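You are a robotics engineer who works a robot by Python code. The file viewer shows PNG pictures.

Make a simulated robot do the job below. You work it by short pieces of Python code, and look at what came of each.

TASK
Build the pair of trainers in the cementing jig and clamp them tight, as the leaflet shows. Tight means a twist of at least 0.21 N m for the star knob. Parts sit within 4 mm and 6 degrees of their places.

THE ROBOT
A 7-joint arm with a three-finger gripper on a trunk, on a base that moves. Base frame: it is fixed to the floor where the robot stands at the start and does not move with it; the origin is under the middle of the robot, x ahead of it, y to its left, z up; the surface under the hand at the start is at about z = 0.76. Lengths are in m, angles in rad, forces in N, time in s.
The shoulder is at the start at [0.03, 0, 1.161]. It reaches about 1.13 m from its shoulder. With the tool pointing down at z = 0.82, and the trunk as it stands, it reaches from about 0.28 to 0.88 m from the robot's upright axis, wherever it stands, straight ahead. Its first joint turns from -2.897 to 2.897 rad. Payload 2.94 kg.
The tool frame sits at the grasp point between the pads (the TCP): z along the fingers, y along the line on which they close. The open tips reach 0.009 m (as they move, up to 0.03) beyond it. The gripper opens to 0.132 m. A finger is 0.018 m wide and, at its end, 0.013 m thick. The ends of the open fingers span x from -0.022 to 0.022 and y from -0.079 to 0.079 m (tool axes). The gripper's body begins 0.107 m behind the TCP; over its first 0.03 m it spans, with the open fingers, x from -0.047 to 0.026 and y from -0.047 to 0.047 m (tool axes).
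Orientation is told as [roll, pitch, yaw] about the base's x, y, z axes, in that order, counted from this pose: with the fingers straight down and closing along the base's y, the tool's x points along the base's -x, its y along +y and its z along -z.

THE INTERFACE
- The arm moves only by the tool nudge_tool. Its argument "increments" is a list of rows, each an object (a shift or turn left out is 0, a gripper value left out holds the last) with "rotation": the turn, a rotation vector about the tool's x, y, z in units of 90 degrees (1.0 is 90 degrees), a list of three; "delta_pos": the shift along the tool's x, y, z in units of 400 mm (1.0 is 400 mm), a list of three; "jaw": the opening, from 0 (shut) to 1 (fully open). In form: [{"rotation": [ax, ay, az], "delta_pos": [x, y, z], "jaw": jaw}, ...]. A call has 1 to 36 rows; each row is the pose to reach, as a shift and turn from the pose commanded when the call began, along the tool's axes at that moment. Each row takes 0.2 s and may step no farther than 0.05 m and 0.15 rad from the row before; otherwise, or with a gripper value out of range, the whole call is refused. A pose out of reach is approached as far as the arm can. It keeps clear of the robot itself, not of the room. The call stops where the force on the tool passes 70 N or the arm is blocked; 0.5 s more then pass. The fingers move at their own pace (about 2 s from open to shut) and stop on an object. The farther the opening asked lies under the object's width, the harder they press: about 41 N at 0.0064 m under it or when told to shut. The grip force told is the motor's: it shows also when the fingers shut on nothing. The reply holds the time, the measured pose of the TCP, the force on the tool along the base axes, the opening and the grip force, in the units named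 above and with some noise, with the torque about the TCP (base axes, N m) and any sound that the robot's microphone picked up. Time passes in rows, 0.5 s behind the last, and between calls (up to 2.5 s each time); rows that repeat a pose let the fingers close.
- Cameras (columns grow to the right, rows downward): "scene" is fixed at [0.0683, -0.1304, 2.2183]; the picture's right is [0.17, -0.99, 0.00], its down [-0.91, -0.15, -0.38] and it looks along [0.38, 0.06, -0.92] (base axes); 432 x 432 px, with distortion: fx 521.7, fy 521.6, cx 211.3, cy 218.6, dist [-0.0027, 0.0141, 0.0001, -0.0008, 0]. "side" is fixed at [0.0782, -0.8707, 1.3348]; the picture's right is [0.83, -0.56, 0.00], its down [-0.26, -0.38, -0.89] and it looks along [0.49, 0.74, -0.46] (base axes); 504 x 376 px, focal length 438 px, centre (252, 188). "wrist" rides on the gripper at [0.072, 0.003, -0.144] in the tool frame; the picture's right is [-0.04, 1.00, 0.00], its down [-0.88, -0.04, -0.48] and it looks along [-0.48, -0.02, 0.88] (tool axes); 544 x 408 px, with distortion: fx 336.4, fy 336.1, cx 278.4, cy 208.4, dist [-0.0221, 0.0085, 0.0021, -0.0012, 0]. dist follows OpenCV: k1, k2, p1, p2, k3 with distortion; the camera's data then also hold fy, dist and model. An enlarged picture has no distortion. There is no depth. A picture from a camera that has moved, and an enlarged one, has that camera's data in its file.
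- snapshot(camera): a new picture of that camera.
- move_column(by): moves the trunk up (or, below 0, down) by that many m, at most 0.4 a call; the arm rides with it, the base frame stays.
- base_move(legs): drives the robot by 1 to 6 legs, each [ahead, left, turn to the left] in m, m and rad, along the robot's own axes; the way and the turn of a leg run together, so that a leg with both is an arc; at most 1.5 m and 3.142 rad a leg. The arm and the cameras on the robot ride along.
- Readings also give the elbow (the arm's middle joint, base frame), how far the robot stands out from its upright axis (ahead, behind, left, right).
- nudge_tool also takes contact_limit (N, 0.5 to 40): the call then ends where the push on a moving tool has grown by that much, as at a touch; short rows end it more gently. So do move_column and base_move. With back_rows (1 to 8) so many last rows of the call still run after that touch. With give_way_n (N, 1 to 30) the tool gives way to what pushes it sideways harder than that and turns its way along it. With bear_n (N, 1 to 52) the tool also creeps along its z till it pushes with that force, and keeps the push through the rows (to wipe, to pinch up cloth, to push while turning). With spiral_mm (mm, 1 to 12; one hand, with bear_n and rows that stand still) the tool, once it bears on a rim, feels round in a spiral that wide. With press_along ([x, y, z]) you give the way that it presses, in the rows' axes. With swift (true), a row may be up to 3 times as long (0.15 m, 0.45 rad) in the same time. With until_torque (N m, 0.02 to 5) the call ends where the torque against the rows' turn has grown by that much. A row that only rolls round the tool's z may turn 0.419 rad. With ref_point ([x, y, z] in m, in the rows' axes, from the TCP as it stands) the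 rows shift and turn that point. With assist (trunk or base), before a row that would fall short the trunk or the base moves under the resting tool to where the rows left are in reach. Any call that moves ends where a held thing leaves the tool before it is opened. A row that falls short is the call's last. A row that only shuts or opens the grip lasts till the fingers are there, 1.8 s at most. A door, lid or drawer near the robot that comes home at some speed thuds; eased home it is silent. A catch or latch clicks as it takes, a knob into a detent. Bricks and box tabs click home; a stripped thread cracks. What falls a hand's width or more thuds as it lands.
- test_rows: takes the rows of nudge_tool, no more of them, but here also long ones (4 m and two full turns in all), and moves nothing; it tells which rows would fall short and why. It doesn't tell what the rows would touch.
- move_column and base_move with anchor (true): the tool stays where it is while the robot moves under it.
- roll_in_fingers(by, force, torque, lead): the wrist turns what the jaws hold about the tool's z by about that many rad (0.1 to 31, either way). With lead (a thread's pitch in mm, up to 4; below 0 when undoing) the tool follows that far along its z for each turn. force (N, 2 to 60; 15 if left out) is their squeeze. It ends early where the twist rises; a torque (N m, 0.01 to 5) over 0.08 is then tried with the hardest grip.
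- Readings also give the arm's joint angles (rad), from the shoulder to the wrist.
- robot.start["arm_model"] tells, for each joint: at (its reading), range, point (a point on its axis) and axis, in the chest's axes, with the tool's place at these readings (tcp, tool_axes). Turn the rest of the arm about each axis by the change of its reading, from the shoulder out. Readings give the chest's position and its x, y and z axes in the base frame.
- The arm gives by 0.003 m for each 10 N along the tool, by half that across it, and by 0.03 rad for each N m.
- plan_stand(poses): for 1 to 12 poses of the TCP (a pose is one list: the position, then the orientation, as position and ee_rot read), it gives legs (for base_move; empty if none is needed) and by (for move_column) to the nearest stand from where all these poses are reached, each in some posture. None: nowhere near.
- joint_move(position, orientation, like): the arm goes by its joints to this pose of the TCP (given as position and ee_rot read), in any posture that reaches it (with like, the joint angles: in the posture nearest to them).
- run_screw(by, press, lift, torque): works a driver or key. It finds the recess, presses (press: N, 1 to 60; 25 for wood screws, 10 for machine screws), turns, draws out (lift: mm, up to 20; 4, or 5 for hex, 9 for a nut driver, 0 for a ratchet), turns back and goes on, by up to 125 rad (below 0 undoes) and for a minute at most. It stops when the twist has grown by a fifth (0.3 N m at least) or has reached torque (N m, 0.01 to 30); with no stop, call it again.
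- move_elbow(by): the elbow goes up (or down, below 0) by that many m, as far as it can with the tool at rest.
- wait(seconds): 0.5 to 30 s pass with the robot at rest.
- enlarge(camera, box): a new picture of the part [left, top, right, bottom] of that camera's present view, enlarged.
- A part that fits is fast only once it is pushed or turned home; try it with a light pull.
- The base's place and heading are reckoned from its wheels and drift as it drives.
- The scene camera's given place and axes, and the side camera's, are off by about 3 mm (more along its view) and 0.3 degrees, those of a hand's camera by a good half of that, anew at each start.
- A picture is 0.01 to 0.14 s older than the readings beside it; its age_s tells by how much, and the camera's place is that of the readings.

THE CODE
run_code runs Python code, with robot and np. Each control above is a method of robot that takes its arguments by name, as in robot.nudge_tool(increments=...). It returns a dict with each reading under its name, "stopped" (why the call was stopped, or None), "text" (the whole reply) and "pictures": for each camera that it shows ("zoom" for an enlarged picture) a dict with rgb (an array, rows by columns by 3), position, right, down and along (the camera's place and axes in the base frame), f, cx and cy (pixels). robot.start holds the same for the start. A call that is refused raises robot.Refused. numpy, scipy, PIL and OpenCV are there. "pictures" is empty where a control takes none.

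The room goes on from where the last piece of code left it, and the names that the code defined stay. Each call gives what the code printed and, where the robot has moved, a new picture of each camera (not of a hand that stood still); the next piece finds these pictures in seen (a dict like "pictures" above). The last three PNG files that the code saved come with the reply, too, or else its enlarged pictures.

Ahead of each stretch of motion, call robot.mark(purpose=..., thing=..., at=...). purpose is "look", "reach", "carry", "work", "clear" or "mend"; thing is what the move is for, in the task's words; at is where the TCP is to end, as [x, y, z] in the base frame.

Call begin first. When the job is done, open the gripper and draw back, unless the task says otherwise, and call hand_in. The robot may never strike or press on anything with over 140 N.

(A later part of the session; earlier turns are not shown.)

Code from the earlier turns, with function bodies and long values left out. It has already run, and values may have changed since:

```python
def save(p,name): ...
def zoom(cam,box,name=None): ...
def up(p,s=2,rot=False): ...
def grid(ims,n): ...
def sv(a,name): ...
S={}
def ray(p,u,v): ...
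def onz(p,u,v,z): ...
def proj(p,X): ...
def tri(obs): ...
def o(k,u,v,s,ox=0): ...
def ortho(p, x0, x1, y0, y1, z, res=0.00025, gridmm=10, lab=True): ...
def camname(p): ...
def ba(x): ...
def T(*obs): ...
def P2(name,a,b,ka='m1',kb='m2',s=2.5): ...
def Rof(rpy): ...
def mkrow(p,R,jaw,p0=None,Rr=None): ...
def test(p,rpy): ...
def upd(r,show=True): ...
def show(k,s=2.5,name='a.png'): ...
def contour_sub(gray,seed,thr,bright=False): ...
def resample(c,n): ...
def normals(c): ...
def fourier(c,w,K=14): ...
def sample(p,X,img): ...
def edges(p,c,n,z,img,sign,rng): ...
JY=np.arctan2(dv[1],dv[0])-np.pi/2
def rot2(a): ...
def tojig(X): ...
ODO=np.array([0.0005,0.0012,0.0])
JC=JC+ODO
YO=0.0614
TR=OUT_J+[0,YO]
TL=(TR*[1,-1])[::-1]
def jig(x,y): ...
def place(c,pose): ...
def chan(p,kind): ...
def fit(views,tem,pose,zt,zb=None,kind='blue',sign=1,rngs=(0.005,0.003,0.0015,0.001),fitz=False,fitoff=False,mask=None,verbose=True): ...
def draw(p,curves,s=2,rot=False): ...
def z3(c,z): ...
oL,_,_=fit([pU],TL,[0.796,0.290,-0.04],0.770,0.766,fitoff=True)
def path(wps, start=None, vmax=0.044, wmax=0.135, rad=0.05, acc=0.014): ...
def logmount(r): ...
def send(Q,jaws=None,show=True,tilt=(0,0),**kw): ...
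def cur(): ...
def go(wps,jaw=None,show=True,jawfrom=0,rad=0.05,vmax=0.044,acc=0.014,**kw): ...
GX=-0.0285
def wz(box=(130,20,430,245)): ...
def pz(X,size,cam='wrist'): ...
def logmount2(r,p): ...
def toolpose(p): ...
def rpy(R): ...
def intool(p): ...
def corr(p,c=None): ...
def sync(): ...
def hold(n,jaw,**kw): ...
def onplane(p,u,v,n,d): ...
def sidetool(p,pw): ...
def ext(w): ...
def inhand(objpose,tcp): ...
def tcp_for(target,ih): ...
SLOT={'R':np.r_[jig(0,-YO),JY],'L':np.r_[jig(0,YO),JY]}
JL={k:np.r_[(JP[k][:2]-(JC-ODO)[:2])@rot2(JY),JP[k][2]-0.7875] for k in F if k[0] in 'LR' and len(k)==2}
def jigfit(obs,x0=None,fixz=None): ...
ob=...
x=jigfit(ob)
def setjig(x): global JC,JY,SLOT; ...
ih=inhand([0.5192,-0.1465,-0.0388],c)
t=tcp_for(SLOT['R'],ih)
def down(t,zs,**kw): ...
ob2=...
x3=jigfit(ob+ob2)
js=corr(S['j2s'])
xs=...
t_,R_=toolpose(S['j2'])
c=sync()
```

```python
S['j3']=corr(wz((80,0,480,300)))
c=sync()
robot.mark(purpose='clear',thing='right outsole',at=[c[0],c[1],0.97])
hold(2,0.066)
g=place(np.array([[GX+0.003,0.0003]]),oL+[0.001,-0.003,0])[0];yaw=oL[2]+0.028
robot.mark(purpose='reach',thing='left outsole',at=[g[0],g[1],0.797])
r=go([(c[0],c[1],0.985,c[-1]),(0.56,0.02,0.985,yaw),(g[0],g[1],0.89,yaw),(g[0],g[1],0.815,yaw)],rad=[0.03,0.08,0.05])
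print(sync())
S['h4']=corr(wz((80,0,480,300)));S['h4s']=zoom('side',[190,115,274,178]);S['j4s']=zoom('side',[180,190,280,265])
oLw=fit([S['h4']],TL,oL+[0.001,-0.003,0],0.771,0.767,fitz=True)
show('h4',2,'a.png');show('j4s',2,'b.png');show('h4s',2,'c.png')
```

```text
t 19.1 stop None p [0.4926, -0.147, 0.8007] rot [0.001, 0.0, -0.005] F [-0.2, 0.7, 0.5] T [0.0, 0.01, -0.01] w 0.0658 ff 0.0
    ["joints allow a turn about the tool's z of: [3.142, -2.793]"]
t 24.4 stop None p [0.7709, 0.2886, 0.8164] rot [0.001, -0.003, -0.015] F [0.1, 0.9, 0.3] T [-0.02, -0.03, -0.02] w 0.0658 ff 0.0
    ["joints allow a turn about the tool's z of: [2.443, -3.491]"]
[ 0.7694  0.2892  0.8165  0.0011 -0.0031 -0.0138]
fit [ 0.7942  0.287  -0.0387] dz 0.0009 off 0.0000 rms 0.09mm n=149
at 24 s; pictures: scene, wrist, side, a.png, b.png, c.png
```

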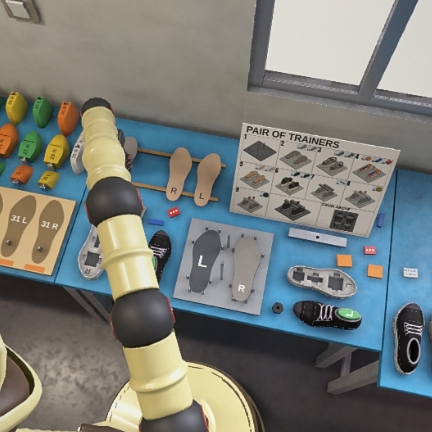

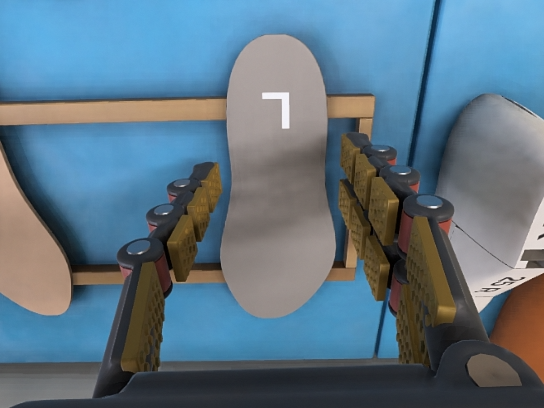

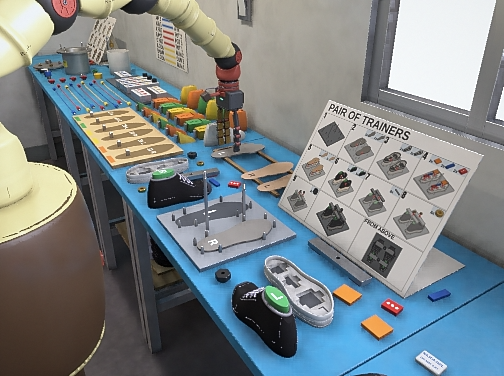

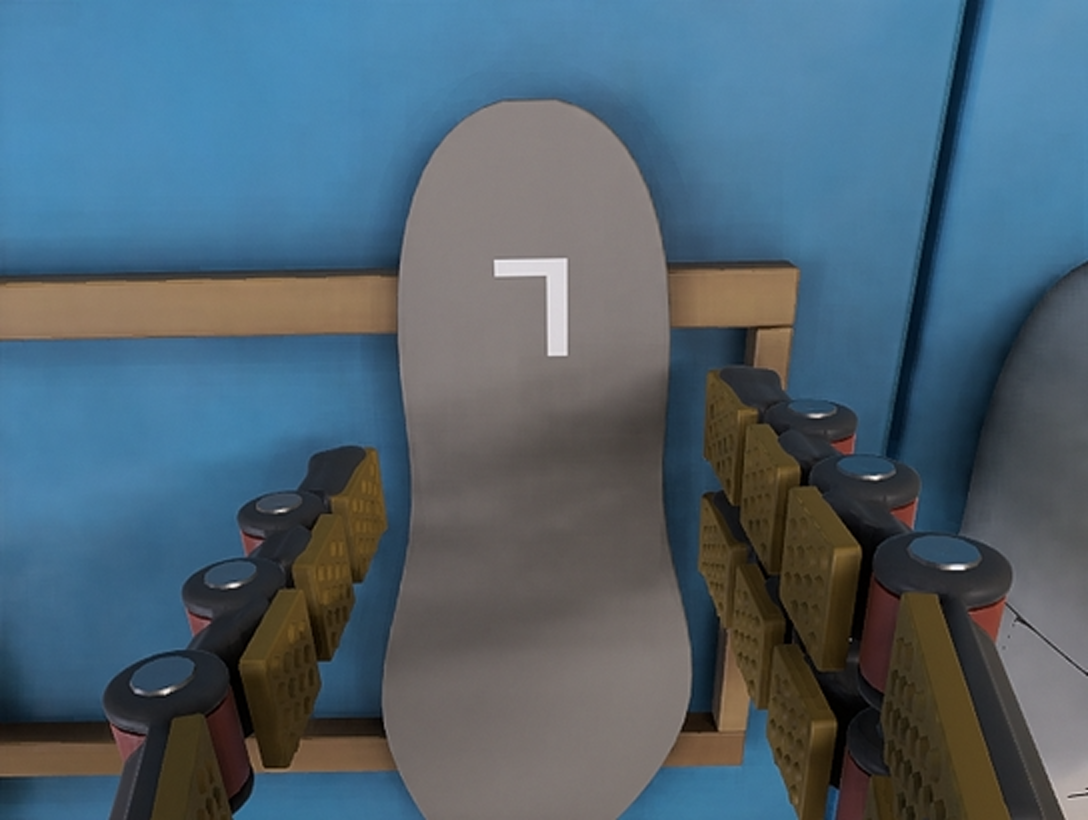

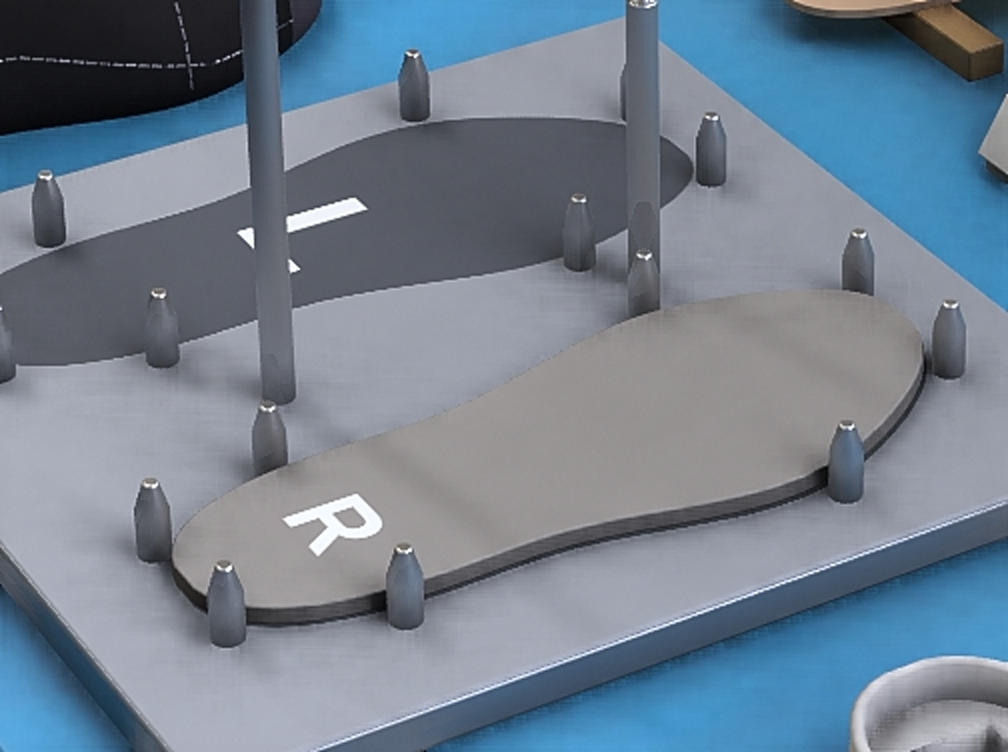

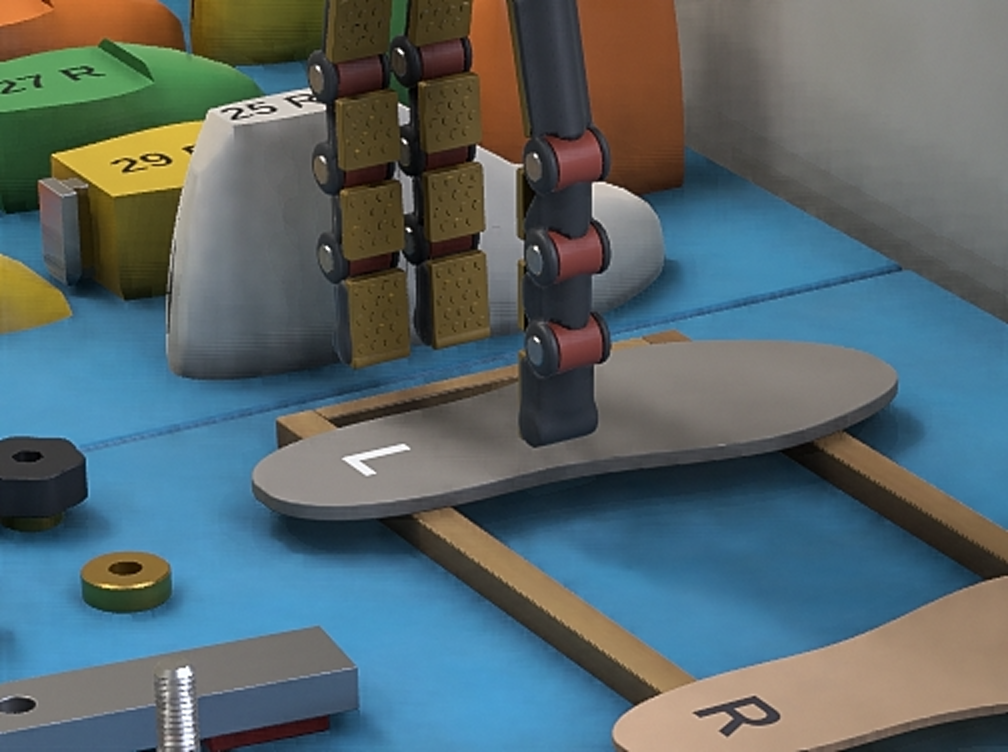

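```python
print(onz(S['h4'],np.array([756,718])/2,np.array([330,730])/2,0.768), onz(S['h4'],700/2,327/2,0.768))
oL=oLw[0];g=place(np.array([[-0.0258,-0.0008]]),oL)[0];yaw=oL[2]+0.027;print(g)
r=go([(g[0],g[1],0.7972,yaw)],contact_limit=6)
if not r['stopped']:
    r=send(np.array([[g[0],g[1]+0.0008,0.7972,yaw]]*3),0.054)
print(sync())
S['h5']=corr(wz((80,0,480,300)));S['h5s']=zoom('side',[190,115,274,178])
oL5=fit([S['h5']],TL,oL,0.772,0.768,fitz=True)
show('h5s',2,'c.png')
```

```text
[[0.7461 0.336  0.768 ]
 [0.8528 0.3321 0.768 ]] [0.7448 0.3241 0.768 ]
[0.7684 0.2872]
t 25.7 stop None p [0.7704, 0.2882, 0.7962] rot [0.001, -0.002, -0.015] F [-0.7, -0.3, -0.1] T [-0.01, -0.04, 0.0] w 0.0658 ff 0.2
    ["joints allow a turn about the tool's z of: [2.443, -3.491]"]
t 27.3 stop None p [0.7713, 0.2888, 0.7972] rot [-0.002, 0.0, -0.011] F [-1.0, -0.4, 2.0] T [0.03, -0.14, 0.03] w 0.0595 ff 23.4
    ['mean force: [-0.31, 0.07, 0.79]', "joints allow a turn about the tool's z of: [2.443, -3.491]"]
[ 0.7701  0.288   0.796  -0.0013  0.0016 -0.0133]
fit [ 0.7953  0.2862 -0.0377] dz -0.0015 off 0.0000 rms 0.10mm n=108
at 27 s; pictures: scene, wrist, side, c.png
```

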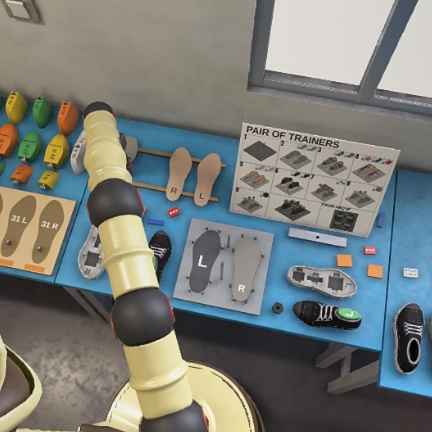

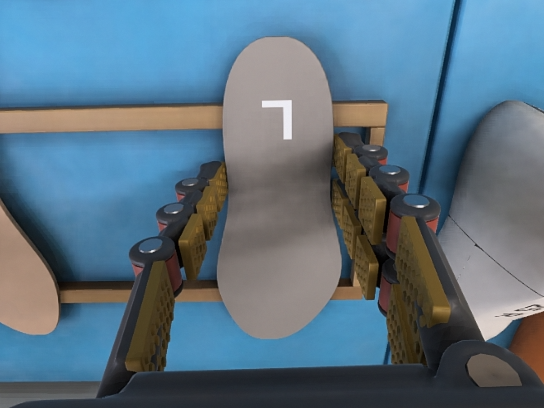

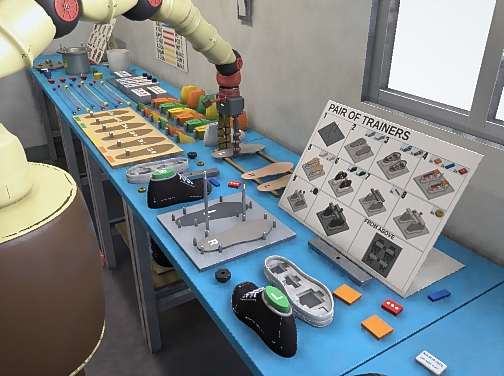

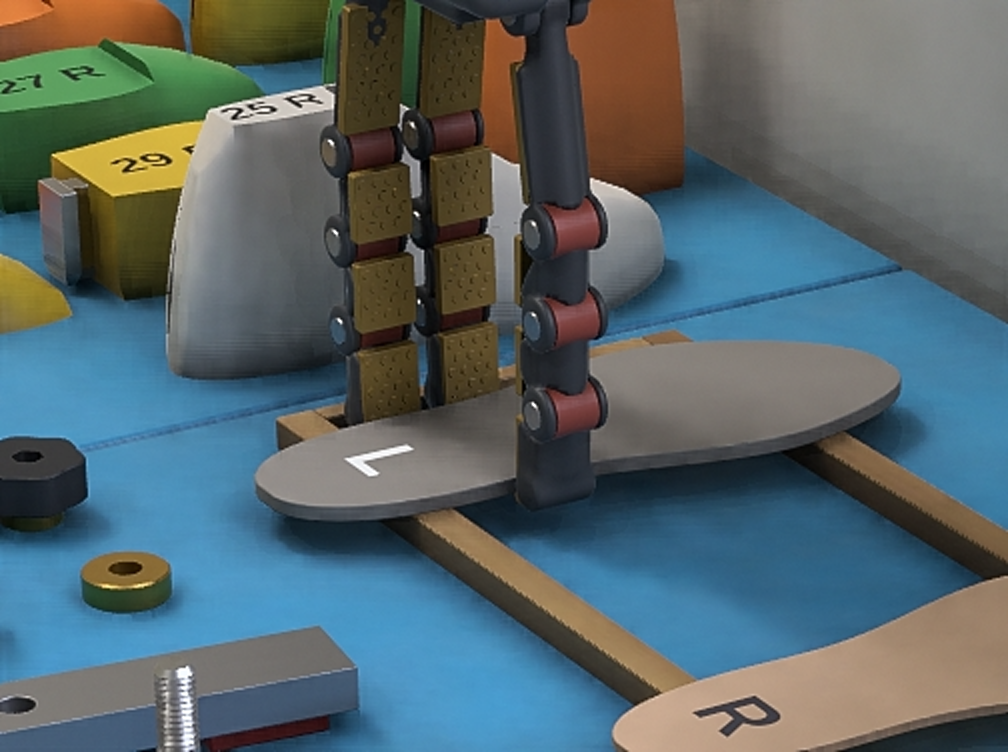

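```python
c=sync();ih=inhand(oL5[0],c);t=tcp_for(SLOT['L'],ih);print(ih,t)
robot.mark(purpose='carry',thing='left outsole',at=[t[0],t[1],0.8])
r=go([(c[0],c[1],0.87,c[-1]),(0.60,0.12,0.915,t[2]),(t[0],t[1],0.915,t[2]),(t[0],t[1],0.830,t[2])],rad=[0.05,0.06,0.04])
print(sync())
S['j5']=corr(wz((0,0,544,408)));S['j5z']=corr(wz((140,0,440,225)));S['j5z2']=corr(wz((140,160,440,385)))
show('j5z',2,'a.png');show('j5z2',2,'b.png');show('j3',2,'c.png')
```

```text
[ 0.0252 -0.0014 -0.0244] [ 0.4981 -0.0229 -0.0145]
t 31.0 stop None p [0.4984, -0.0219, 0.8294] rot [0.003, -0.002, -0.013] F [0.2, -0.4, -0.3] T [-0.04, 0.03, 0.0] w 0.0595 ff 23.6
    ["joints allow a turn about the tool's z of: [2.793, -2.967]"]
[ 0.4972 -0.0227  0.8308  0.0039 -0.     -0.0128]
at 31 s; pictures: scene, wrist, side, a.png, b.png, c.png
```

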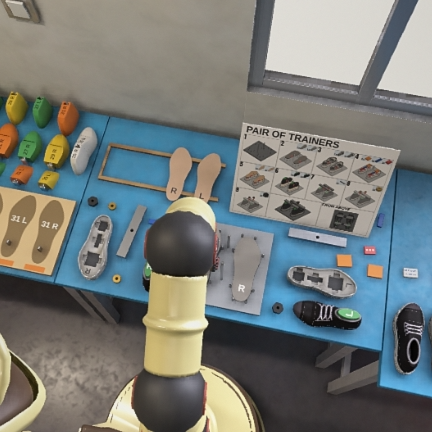

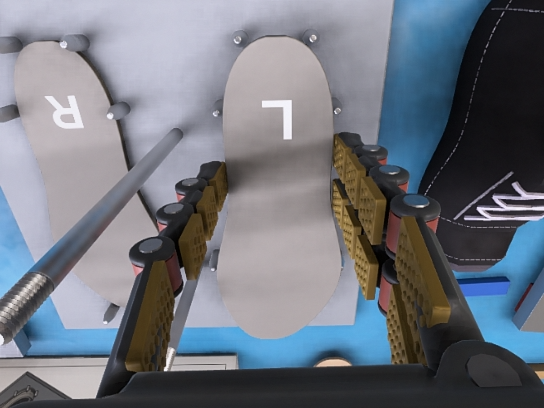

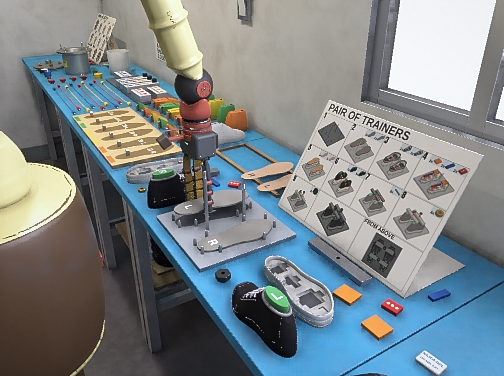

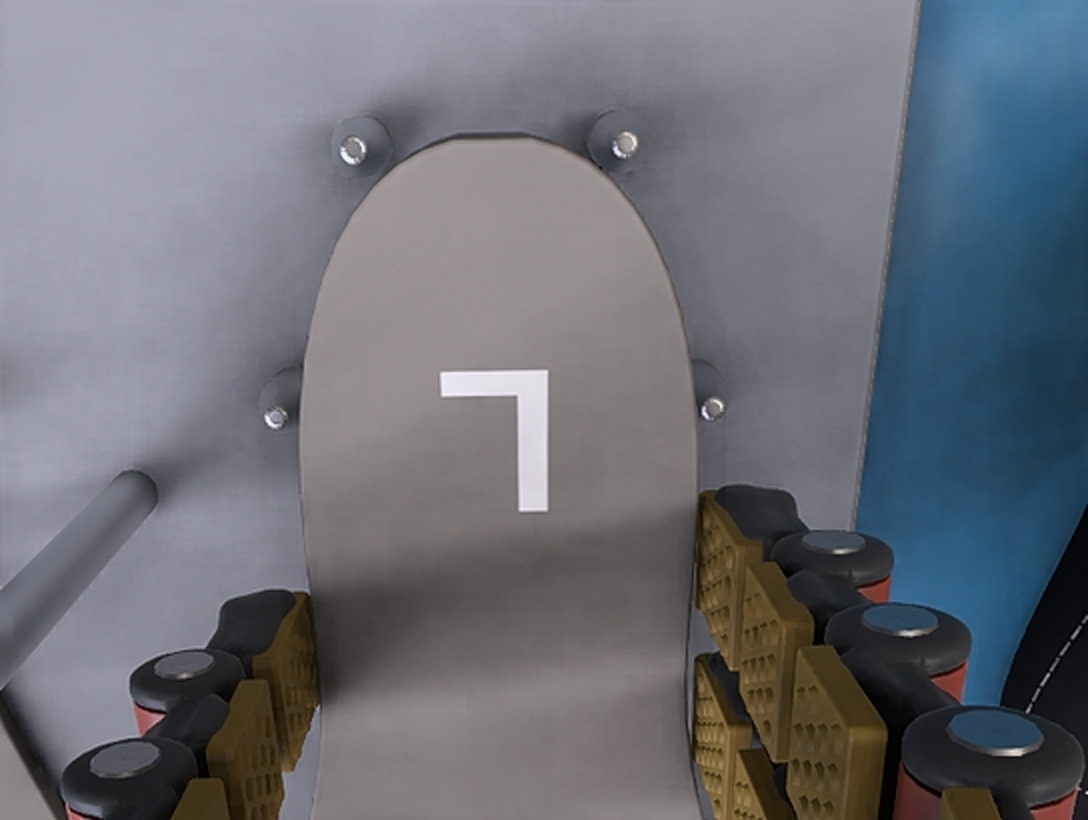

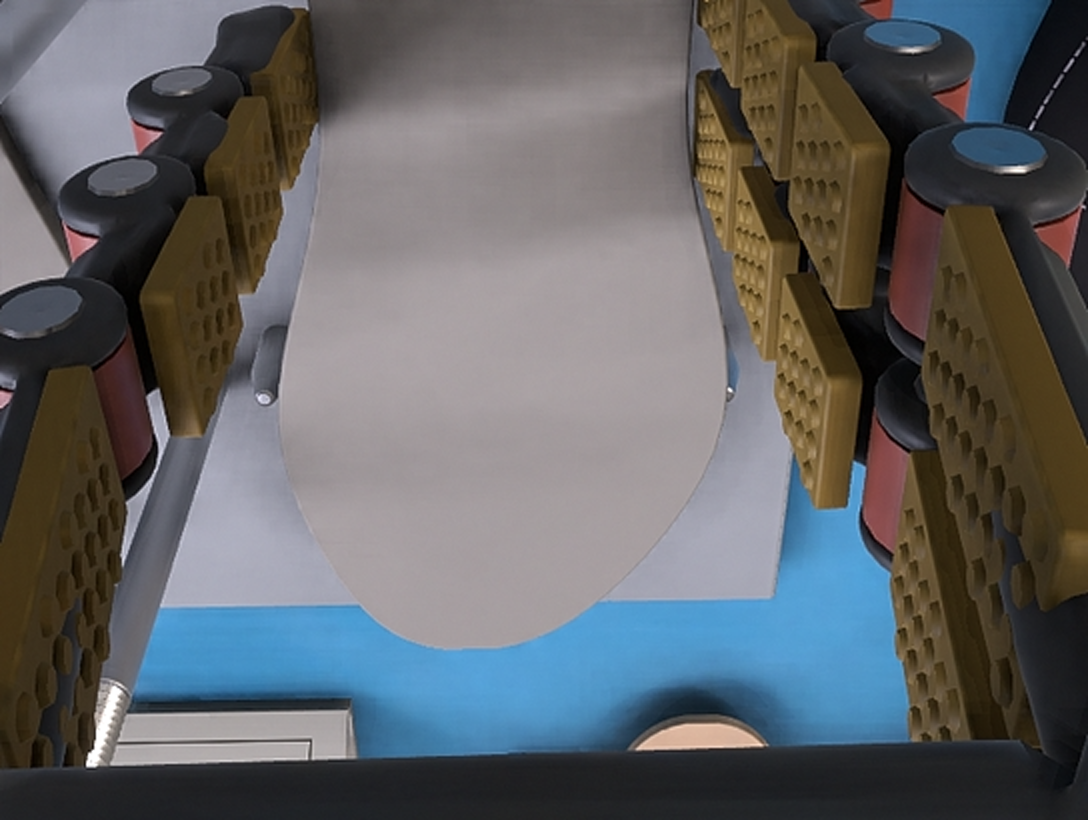

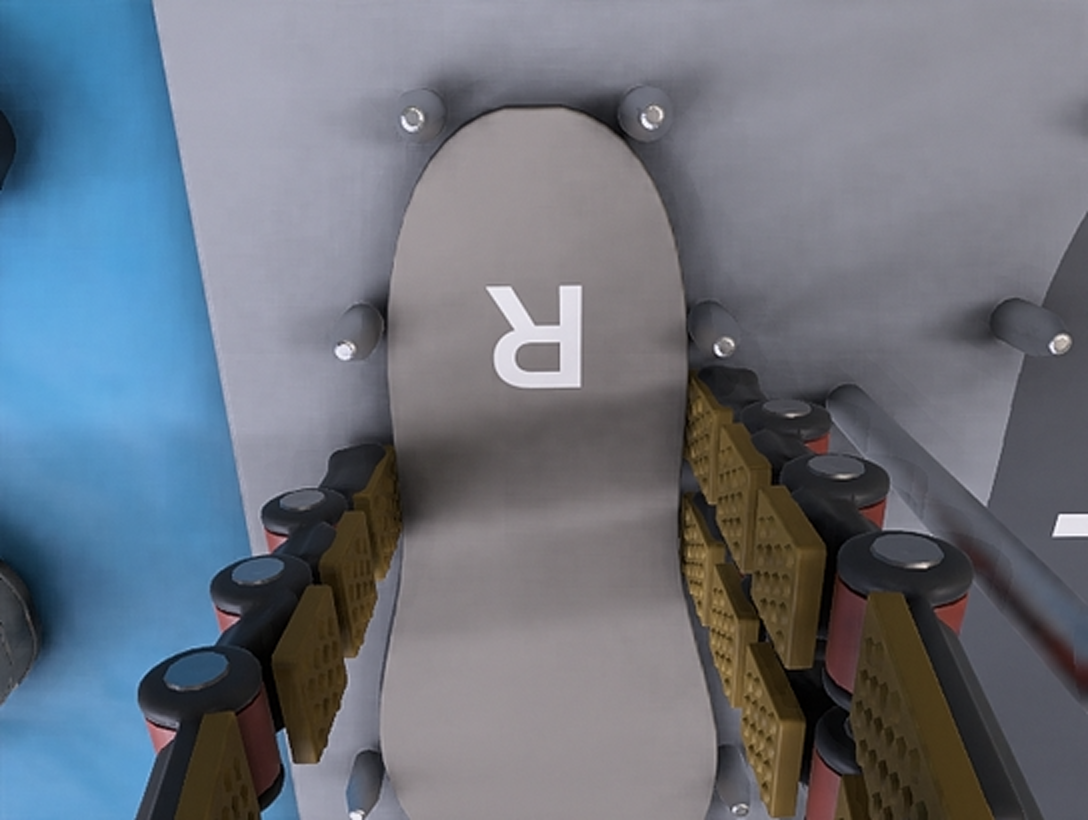

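```python
ob3=[('R1',S['j3'],412/2,119/2),('R2',S['j3'],651/2,117/2),('R3',S['j3'],344/2,350/2),('R4',S['j3'],723/2,346/2),('R6',S['j3'],740/2,808/2),('L3',S['j3'],1059/2,343/2)]
jigfit(ob3)
ob5=[('L1',S['j5z'],352/2,150/2),('L2',S['j5z'],625/2,144/2),('L3',S['j5z'],275/2,417/2),('L4',S['j5z'],713/2,408/2),('L5',S['j5z2'],264/2,398/2),('L6',S['j5z2'],728/2,393/2)]
x5=jigfit(ob5)
c=sync()
f5=fit([S['j5']],TL,SLOT['L'],c[2]-0.0255,kind='gray',sign=0,rngs=(0.002,0.0015,0.001),fitz=True)
print(x5[:2]+rot2(x5[2])@[0,YO])
```

```text
jig [ 0.5212 -0.0866 -0.0375  0.7884] res 0.76
jig [ 0.5206 -0.0867 -0.0364  0.7891] res 1.03
fit [ 0.5227 -0.0243 -0.0365] dz -0.0021 off 0.0000 rms 0.13mm n=75
[ 0.5228 -0.0254]
at 31 s; pictures: none, as the robot has not moved
```

```python
setjig(np.array([0.5209,-0.0864,-0.0378,0.7885]))
t=[c[0]+0.0001,c[1]-0.0011,c[-1]]
r=down(t,[0.825,0.820,0.815,0.811,0.807,0.804,0.802,0.801],contact_limit=5)
c=sync();print(c)
S['j6']=corr(wz((80,0,480,380)));S['j6s']=zoom('side',[160,175,260,250])
show('j6',2,'a.png');show('j6s',2,'b.png')
```

```text
t 33.9 stop stopped in row 8: the force on the tool changed by as much as was asked; the commanded pose now lies on the row's line, as far along as the tool got p [0.4981, -0.025, 0.801] rot [0.001, -0.002, -0.012] F [0.4, 1.2, -0.6] T [-0.03, 0.03, 0.07] w 0.0595 ff 23.5
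    ["joints allow a turn about the tool's z of: [2.793, -2.967]", "stopped in row 8: the force on the tool changed by as much as was asked; the commanded pose now lies on the row's line, as far along as the tool got"]
[ 0.4968 -0.0239  0.8013  0.0046 -0.     -0.011 ]
at 34 s; pictures: scene, wrist, side, a.png, b.png
```

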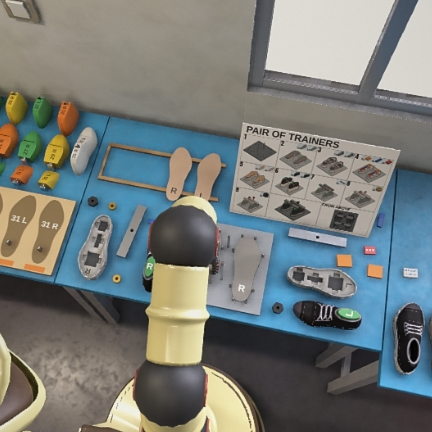

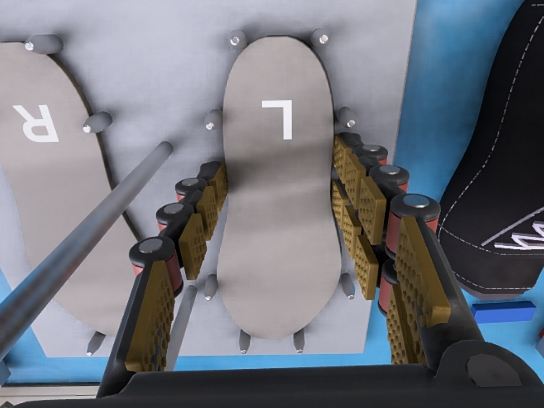

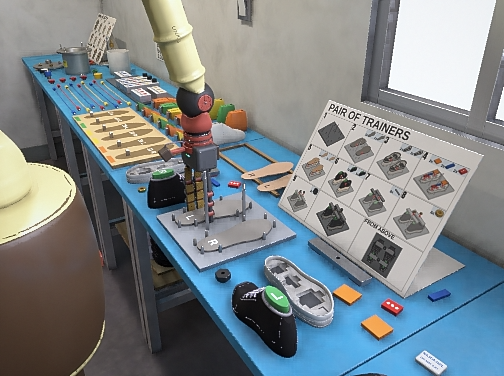

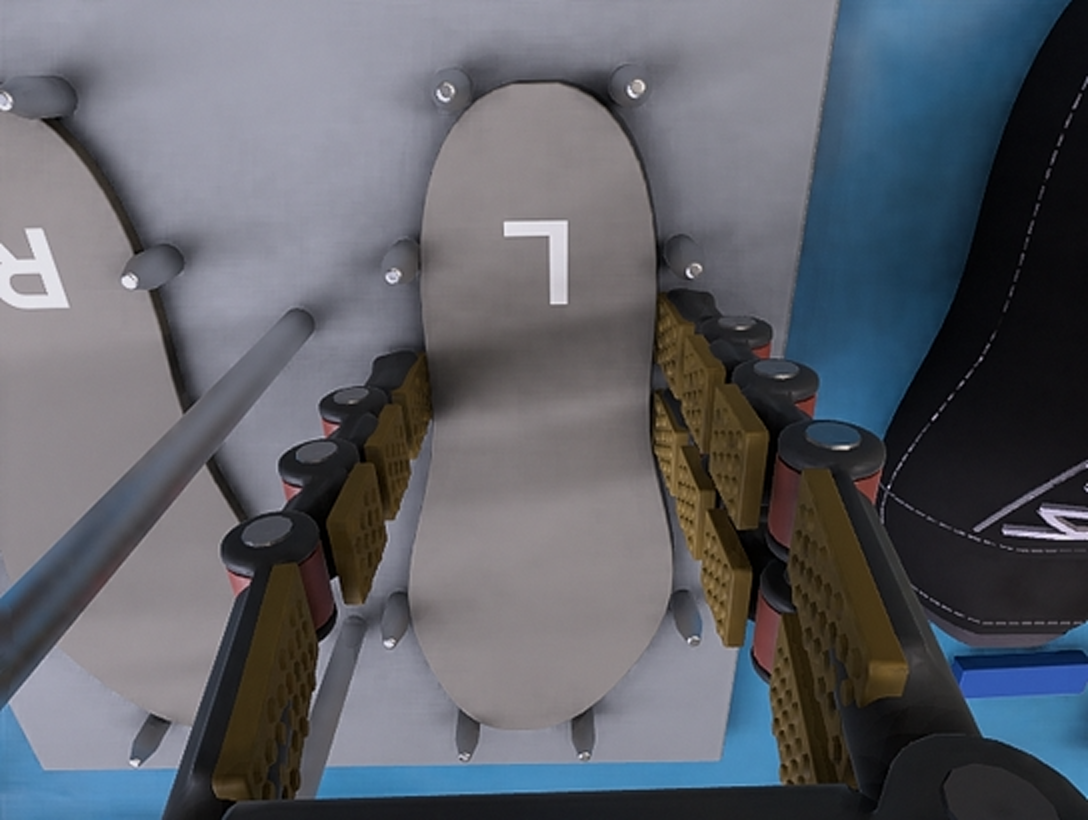

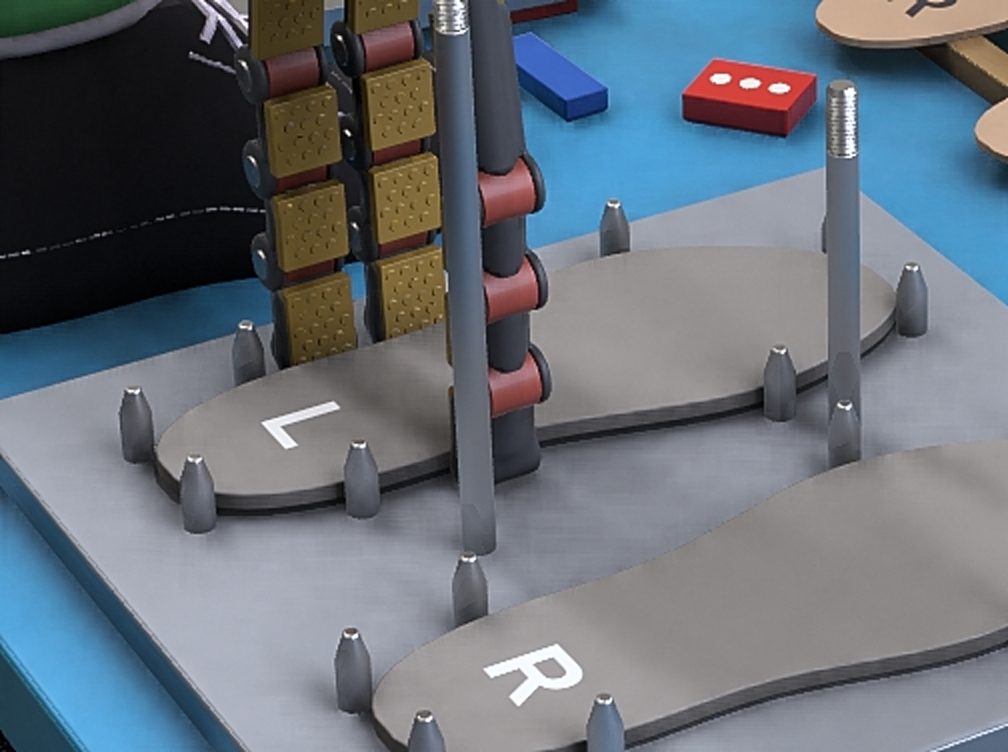

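```python
m1=corr(S['m1']);m1['position']=m1['position']+ODO
ZT=0.760;ZD=ZT+0.016;ZR=ZT+0.025
fm=fit([m1],TL,[0.523,-0.364,-1.61],ZR-0.001,ZT+0.003,fitoff=True)
fm2=fit([corr(S['wR1'])],TL,[0.523,-0.364,-1.61],ZR-0.001,ZT+0.003,fitoff=True)
def toframe(X,pose): return (np.asarray(X)[...,:2]-pose[:2])@rot2(pose[2])
pts={'fore':[(303,408),(340,620),(589,622),(558,408)],'mid':[(664,472),(670,557),(935,555),(926,471)],'heel':[(971,441),(986,583),(1177,583),(1170,441)],
'nf':[(363,350),(472,350),(524,676),(421,676)],'nm':[(730,415),(836,414),(859,614),(756,614)],'nh':[(1011,385),(1032,639),(1135,636)]}
for k,v in pts.items():
    v=np.array(v)/2.5;print(k,(toframe(onz(m1,v[:,0],v[:,1],ZD),fm[0])*1000).round(1).tolist())
sv(draw(m1,[(z3(place(TL,fm[0]),ZR),(255,0,0)),(z3(place(TL,fm[0]),ZT),(0,255,0))],2.5),'a.png')
```

```text
fit [ 0.5222 -0.3615 -1.6068] dz 0.0000 off 0.0004 rms 0.10mm n=133
fit [ 0.5222 -0.3618 -1.6096] dz 0.0000 off 0.0003 rms 0.11mm n=134
fore [[64.8, -18.7], [65.3, 18.3], [22.8, 18.9], [22.5, -18.4]]
mid [[6.4, -7.4], [7.4, 7.4], [-37.5, 7.4], [-37.4, -7.2]]
heel [[-45.4, -12.3], [-45.7, 12.4], [-78.2, 12.6], [-78.5, -12.1]]
nf [[53.1, -28.3], [35.2, -28.2], [35.4, 28.6], [53.2, 28.5]]
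nm [[-5.8, -17.0], [-23.4, -17.1], [-23.5, 17.8], [-5.9, 17.7]]
nh [[-52.8, -21.7], [-52.7, 22.5], [-70.4, 22.1]]
at 34 s; pictures: a.png
```

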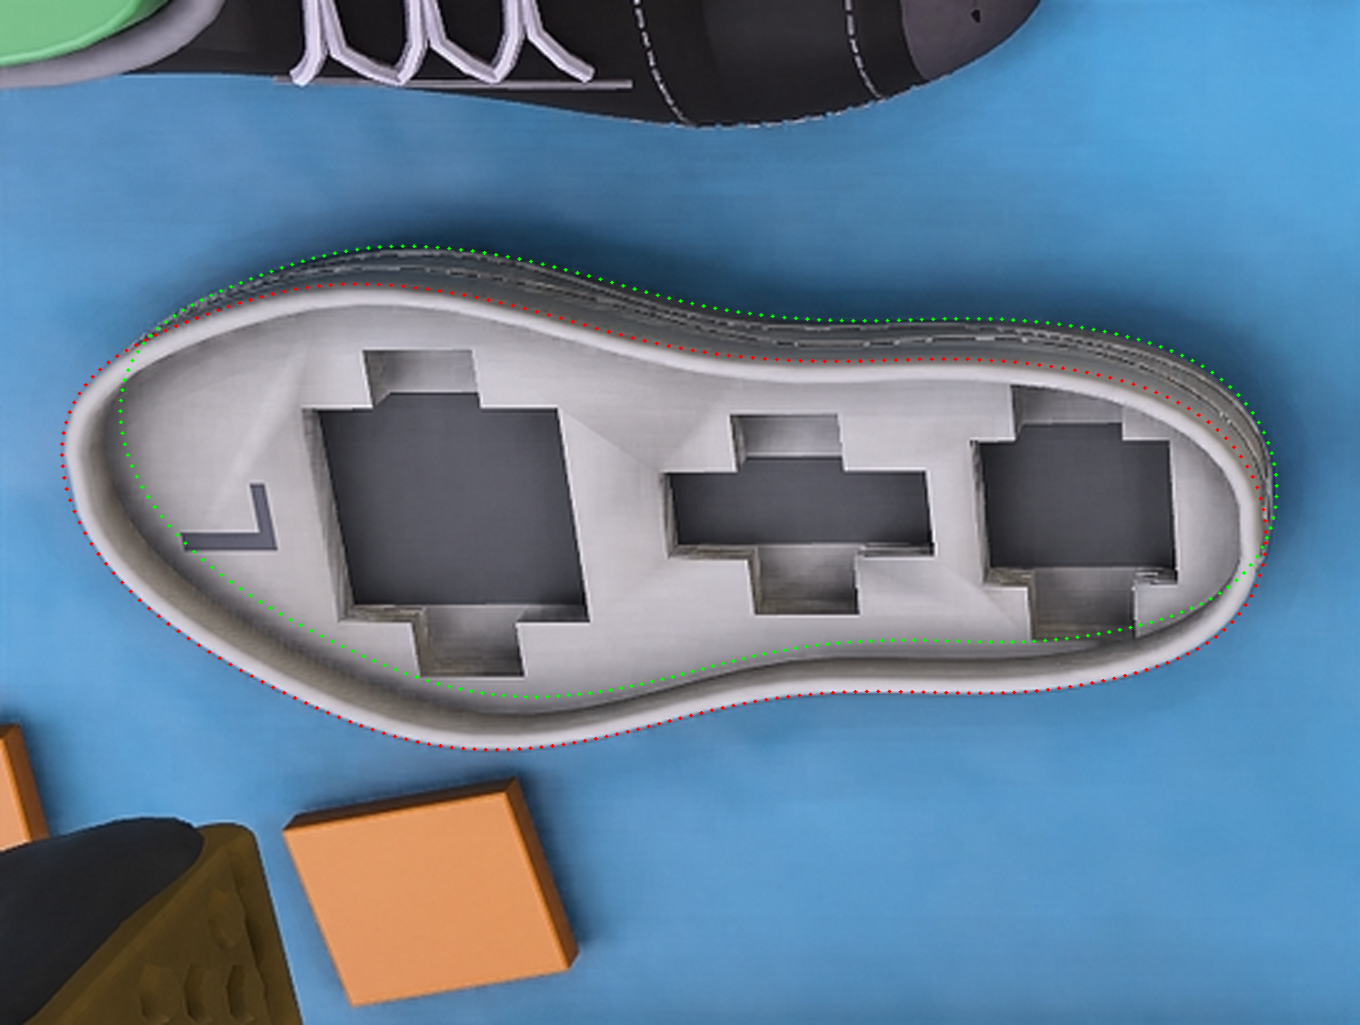

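```python
c=sync()
robot.mark(purpose='clear',thing='left outsole',at=[c[0],c[1],0.97])
hold(2,0.066,show=False)
mL=fm2[0];g=place(np.array([[-0.026,0.0003]]),mL)[0];yaw=mL[2]+0.027
robot.mark(purpose='reach',thing='left midsole',at=[g[0],g[1],0.80])
r=go([(c[0],c[1],0.985,c[-1]),(0.51,-0.16,0.985,-0.7),(g[0],g[1],0.93,yaw),(g[0],g[1],0.835,yaw)],rad=[0.03,0.08,0.05],jaw=0.072,jawfrom=8)
print(sync())
S['m4']=corr(wz((60,0,500,330)));S['j7s']=zoom('side',[150,170,290,275])
fm4=fit([S['m4']],TL,mL,ZR-0.001,ZT+0.003,fitoff=True)
show('m4',2.5,'a.png');show('j7s',2,'b.png')
```

```text
t 39.2 stop None p [0.5239, -0.3383, 0.8372] rot [0.003, -0.003, -1.588] F [0.3, -1.0, -0.1] T [0.02, -0.03, 0.03] w 0.0718 ff 0.1
    ["joints allow a turn about the tool's z of: [1.92, -4.014]"]
[ 0.5239 -0.338   0.8369 -0.0004 -0.0038 -1.5895]
fit [ 0.5226 -0.3636 -1.6089] dz 0.0000 off 0.0001 rms 0.11mm n=112
at 39 s; pictures: scene, wrist, side, a.png, b.png
```

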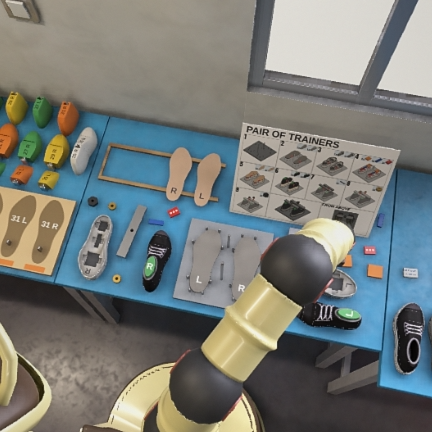

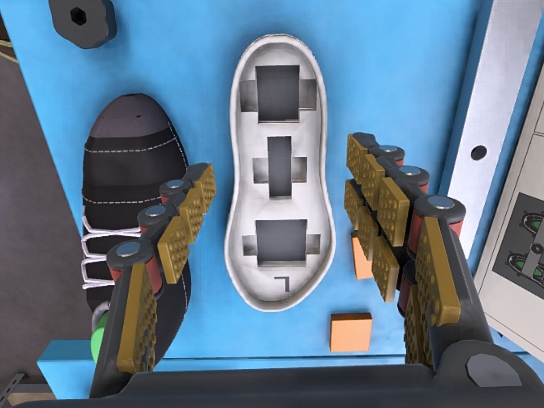

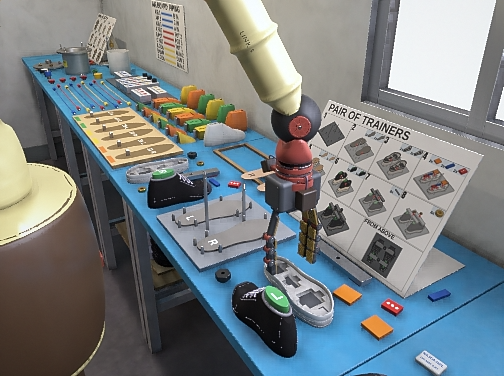

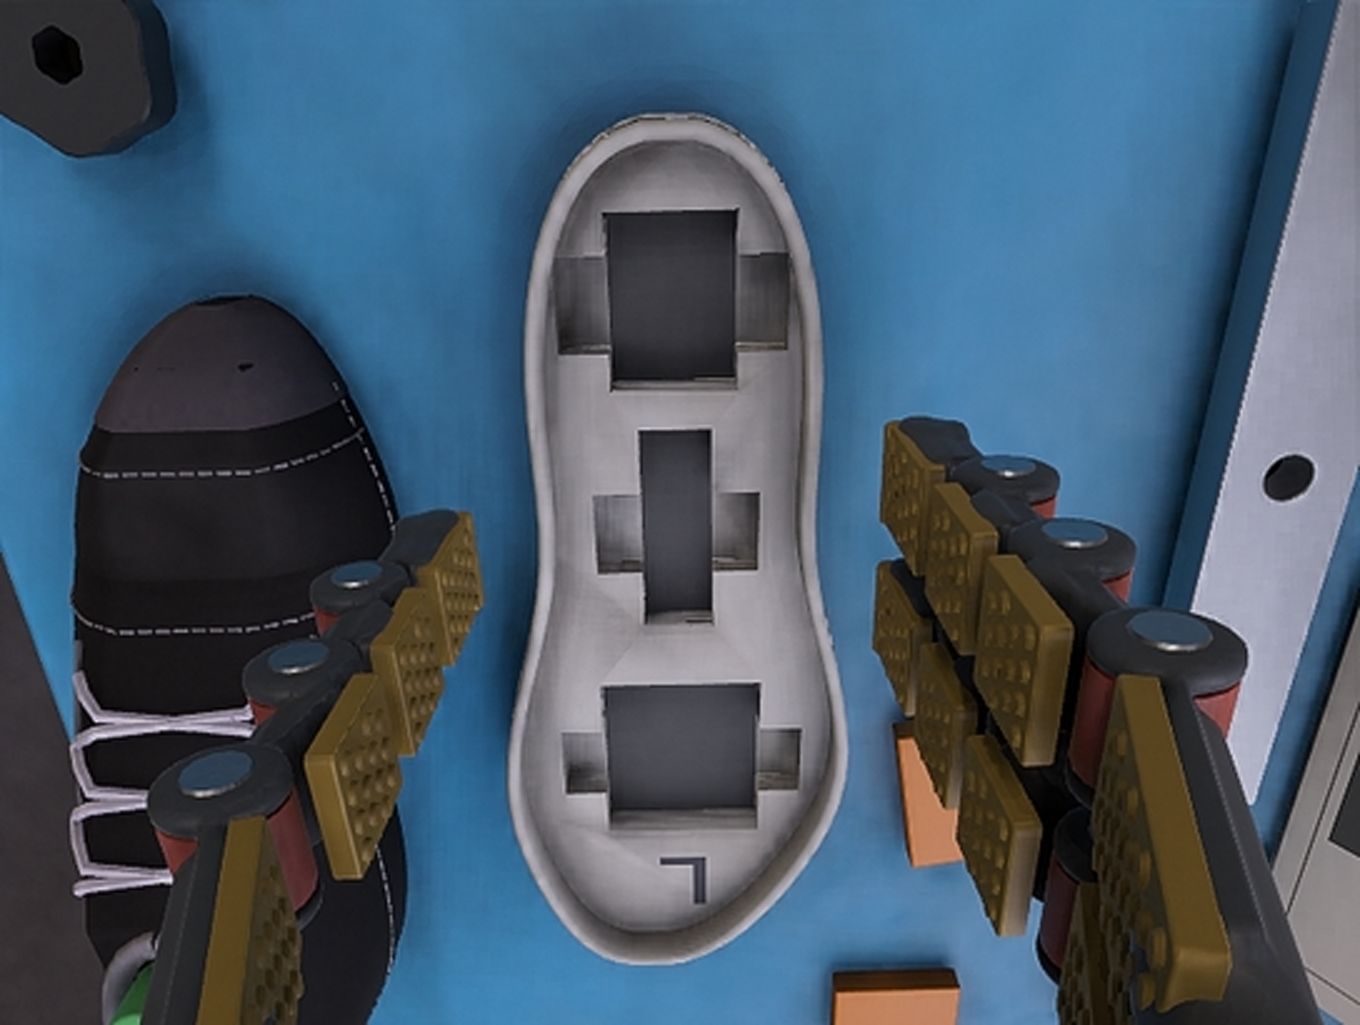

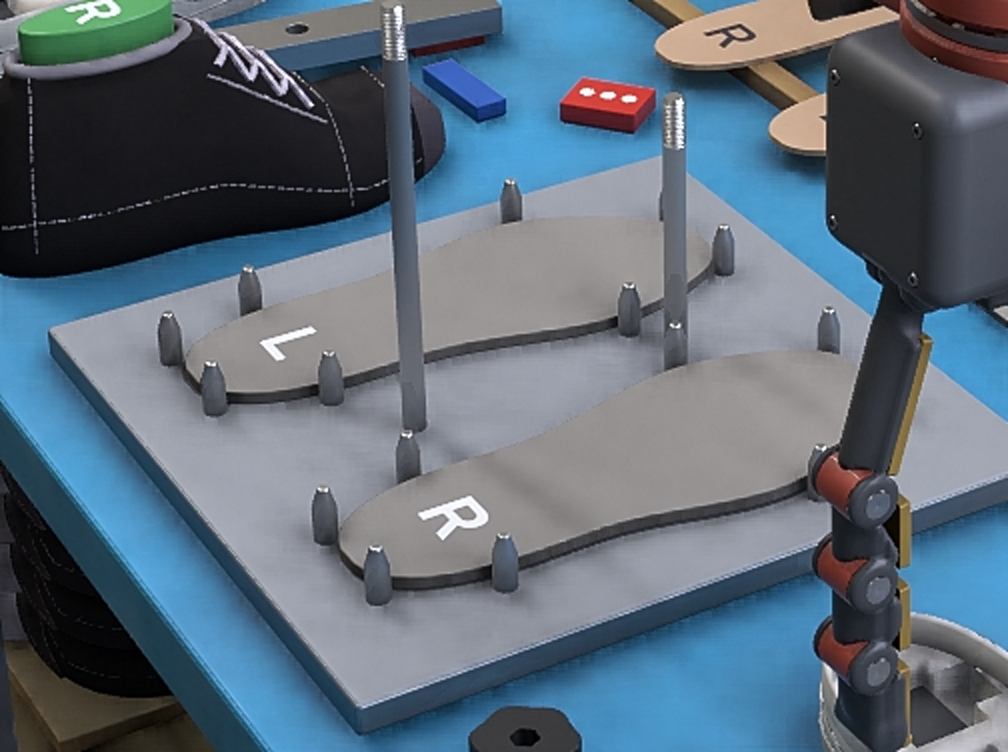

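```python
S['m4a']=corr(wz((215,50,345,148)));S['m4b']=corr(wz((215,120,345,218)));S['m4c']=corr(wz((215,190,345,288)))
sv(grid([up(S[k],1.5) for k in('m4a','m4b','m4c')],2),'a.png')
mL=fm4[0];g=place(np.array([[-0.026,0.0003]]),mL)[0];yaw=mL[2]+0.027
r=go([(g[0],g[1],0.800,yaw)],show=False)
r=send(np.array([cur()]*3),0.054)
print(sync())
S['m5']=corr(wz((60,0,500,330)));S['m5z']=corr(wz((120,30,440,330)))
show('m5',2,'b.png')
```

```text
t 42.4 stop None p [0.5252, -0.3377, 0.8017] rot [0.002, -0.001, -1.577] F [-0.2, 0.0, 2.5] T [0.04, 0.03, 0.02] w 0.0581 ff 21.3
    ['mean force: [0.04, 0.18, 0.37]', "joints allow a turn about the tool's z of: [1.92, -4.014]"]
[ 0.5237 -0.3361  0.8     0.0052  0.     -1.5796]
at 42 s; pictures: scene, wrist, side, a.png, b.png
```

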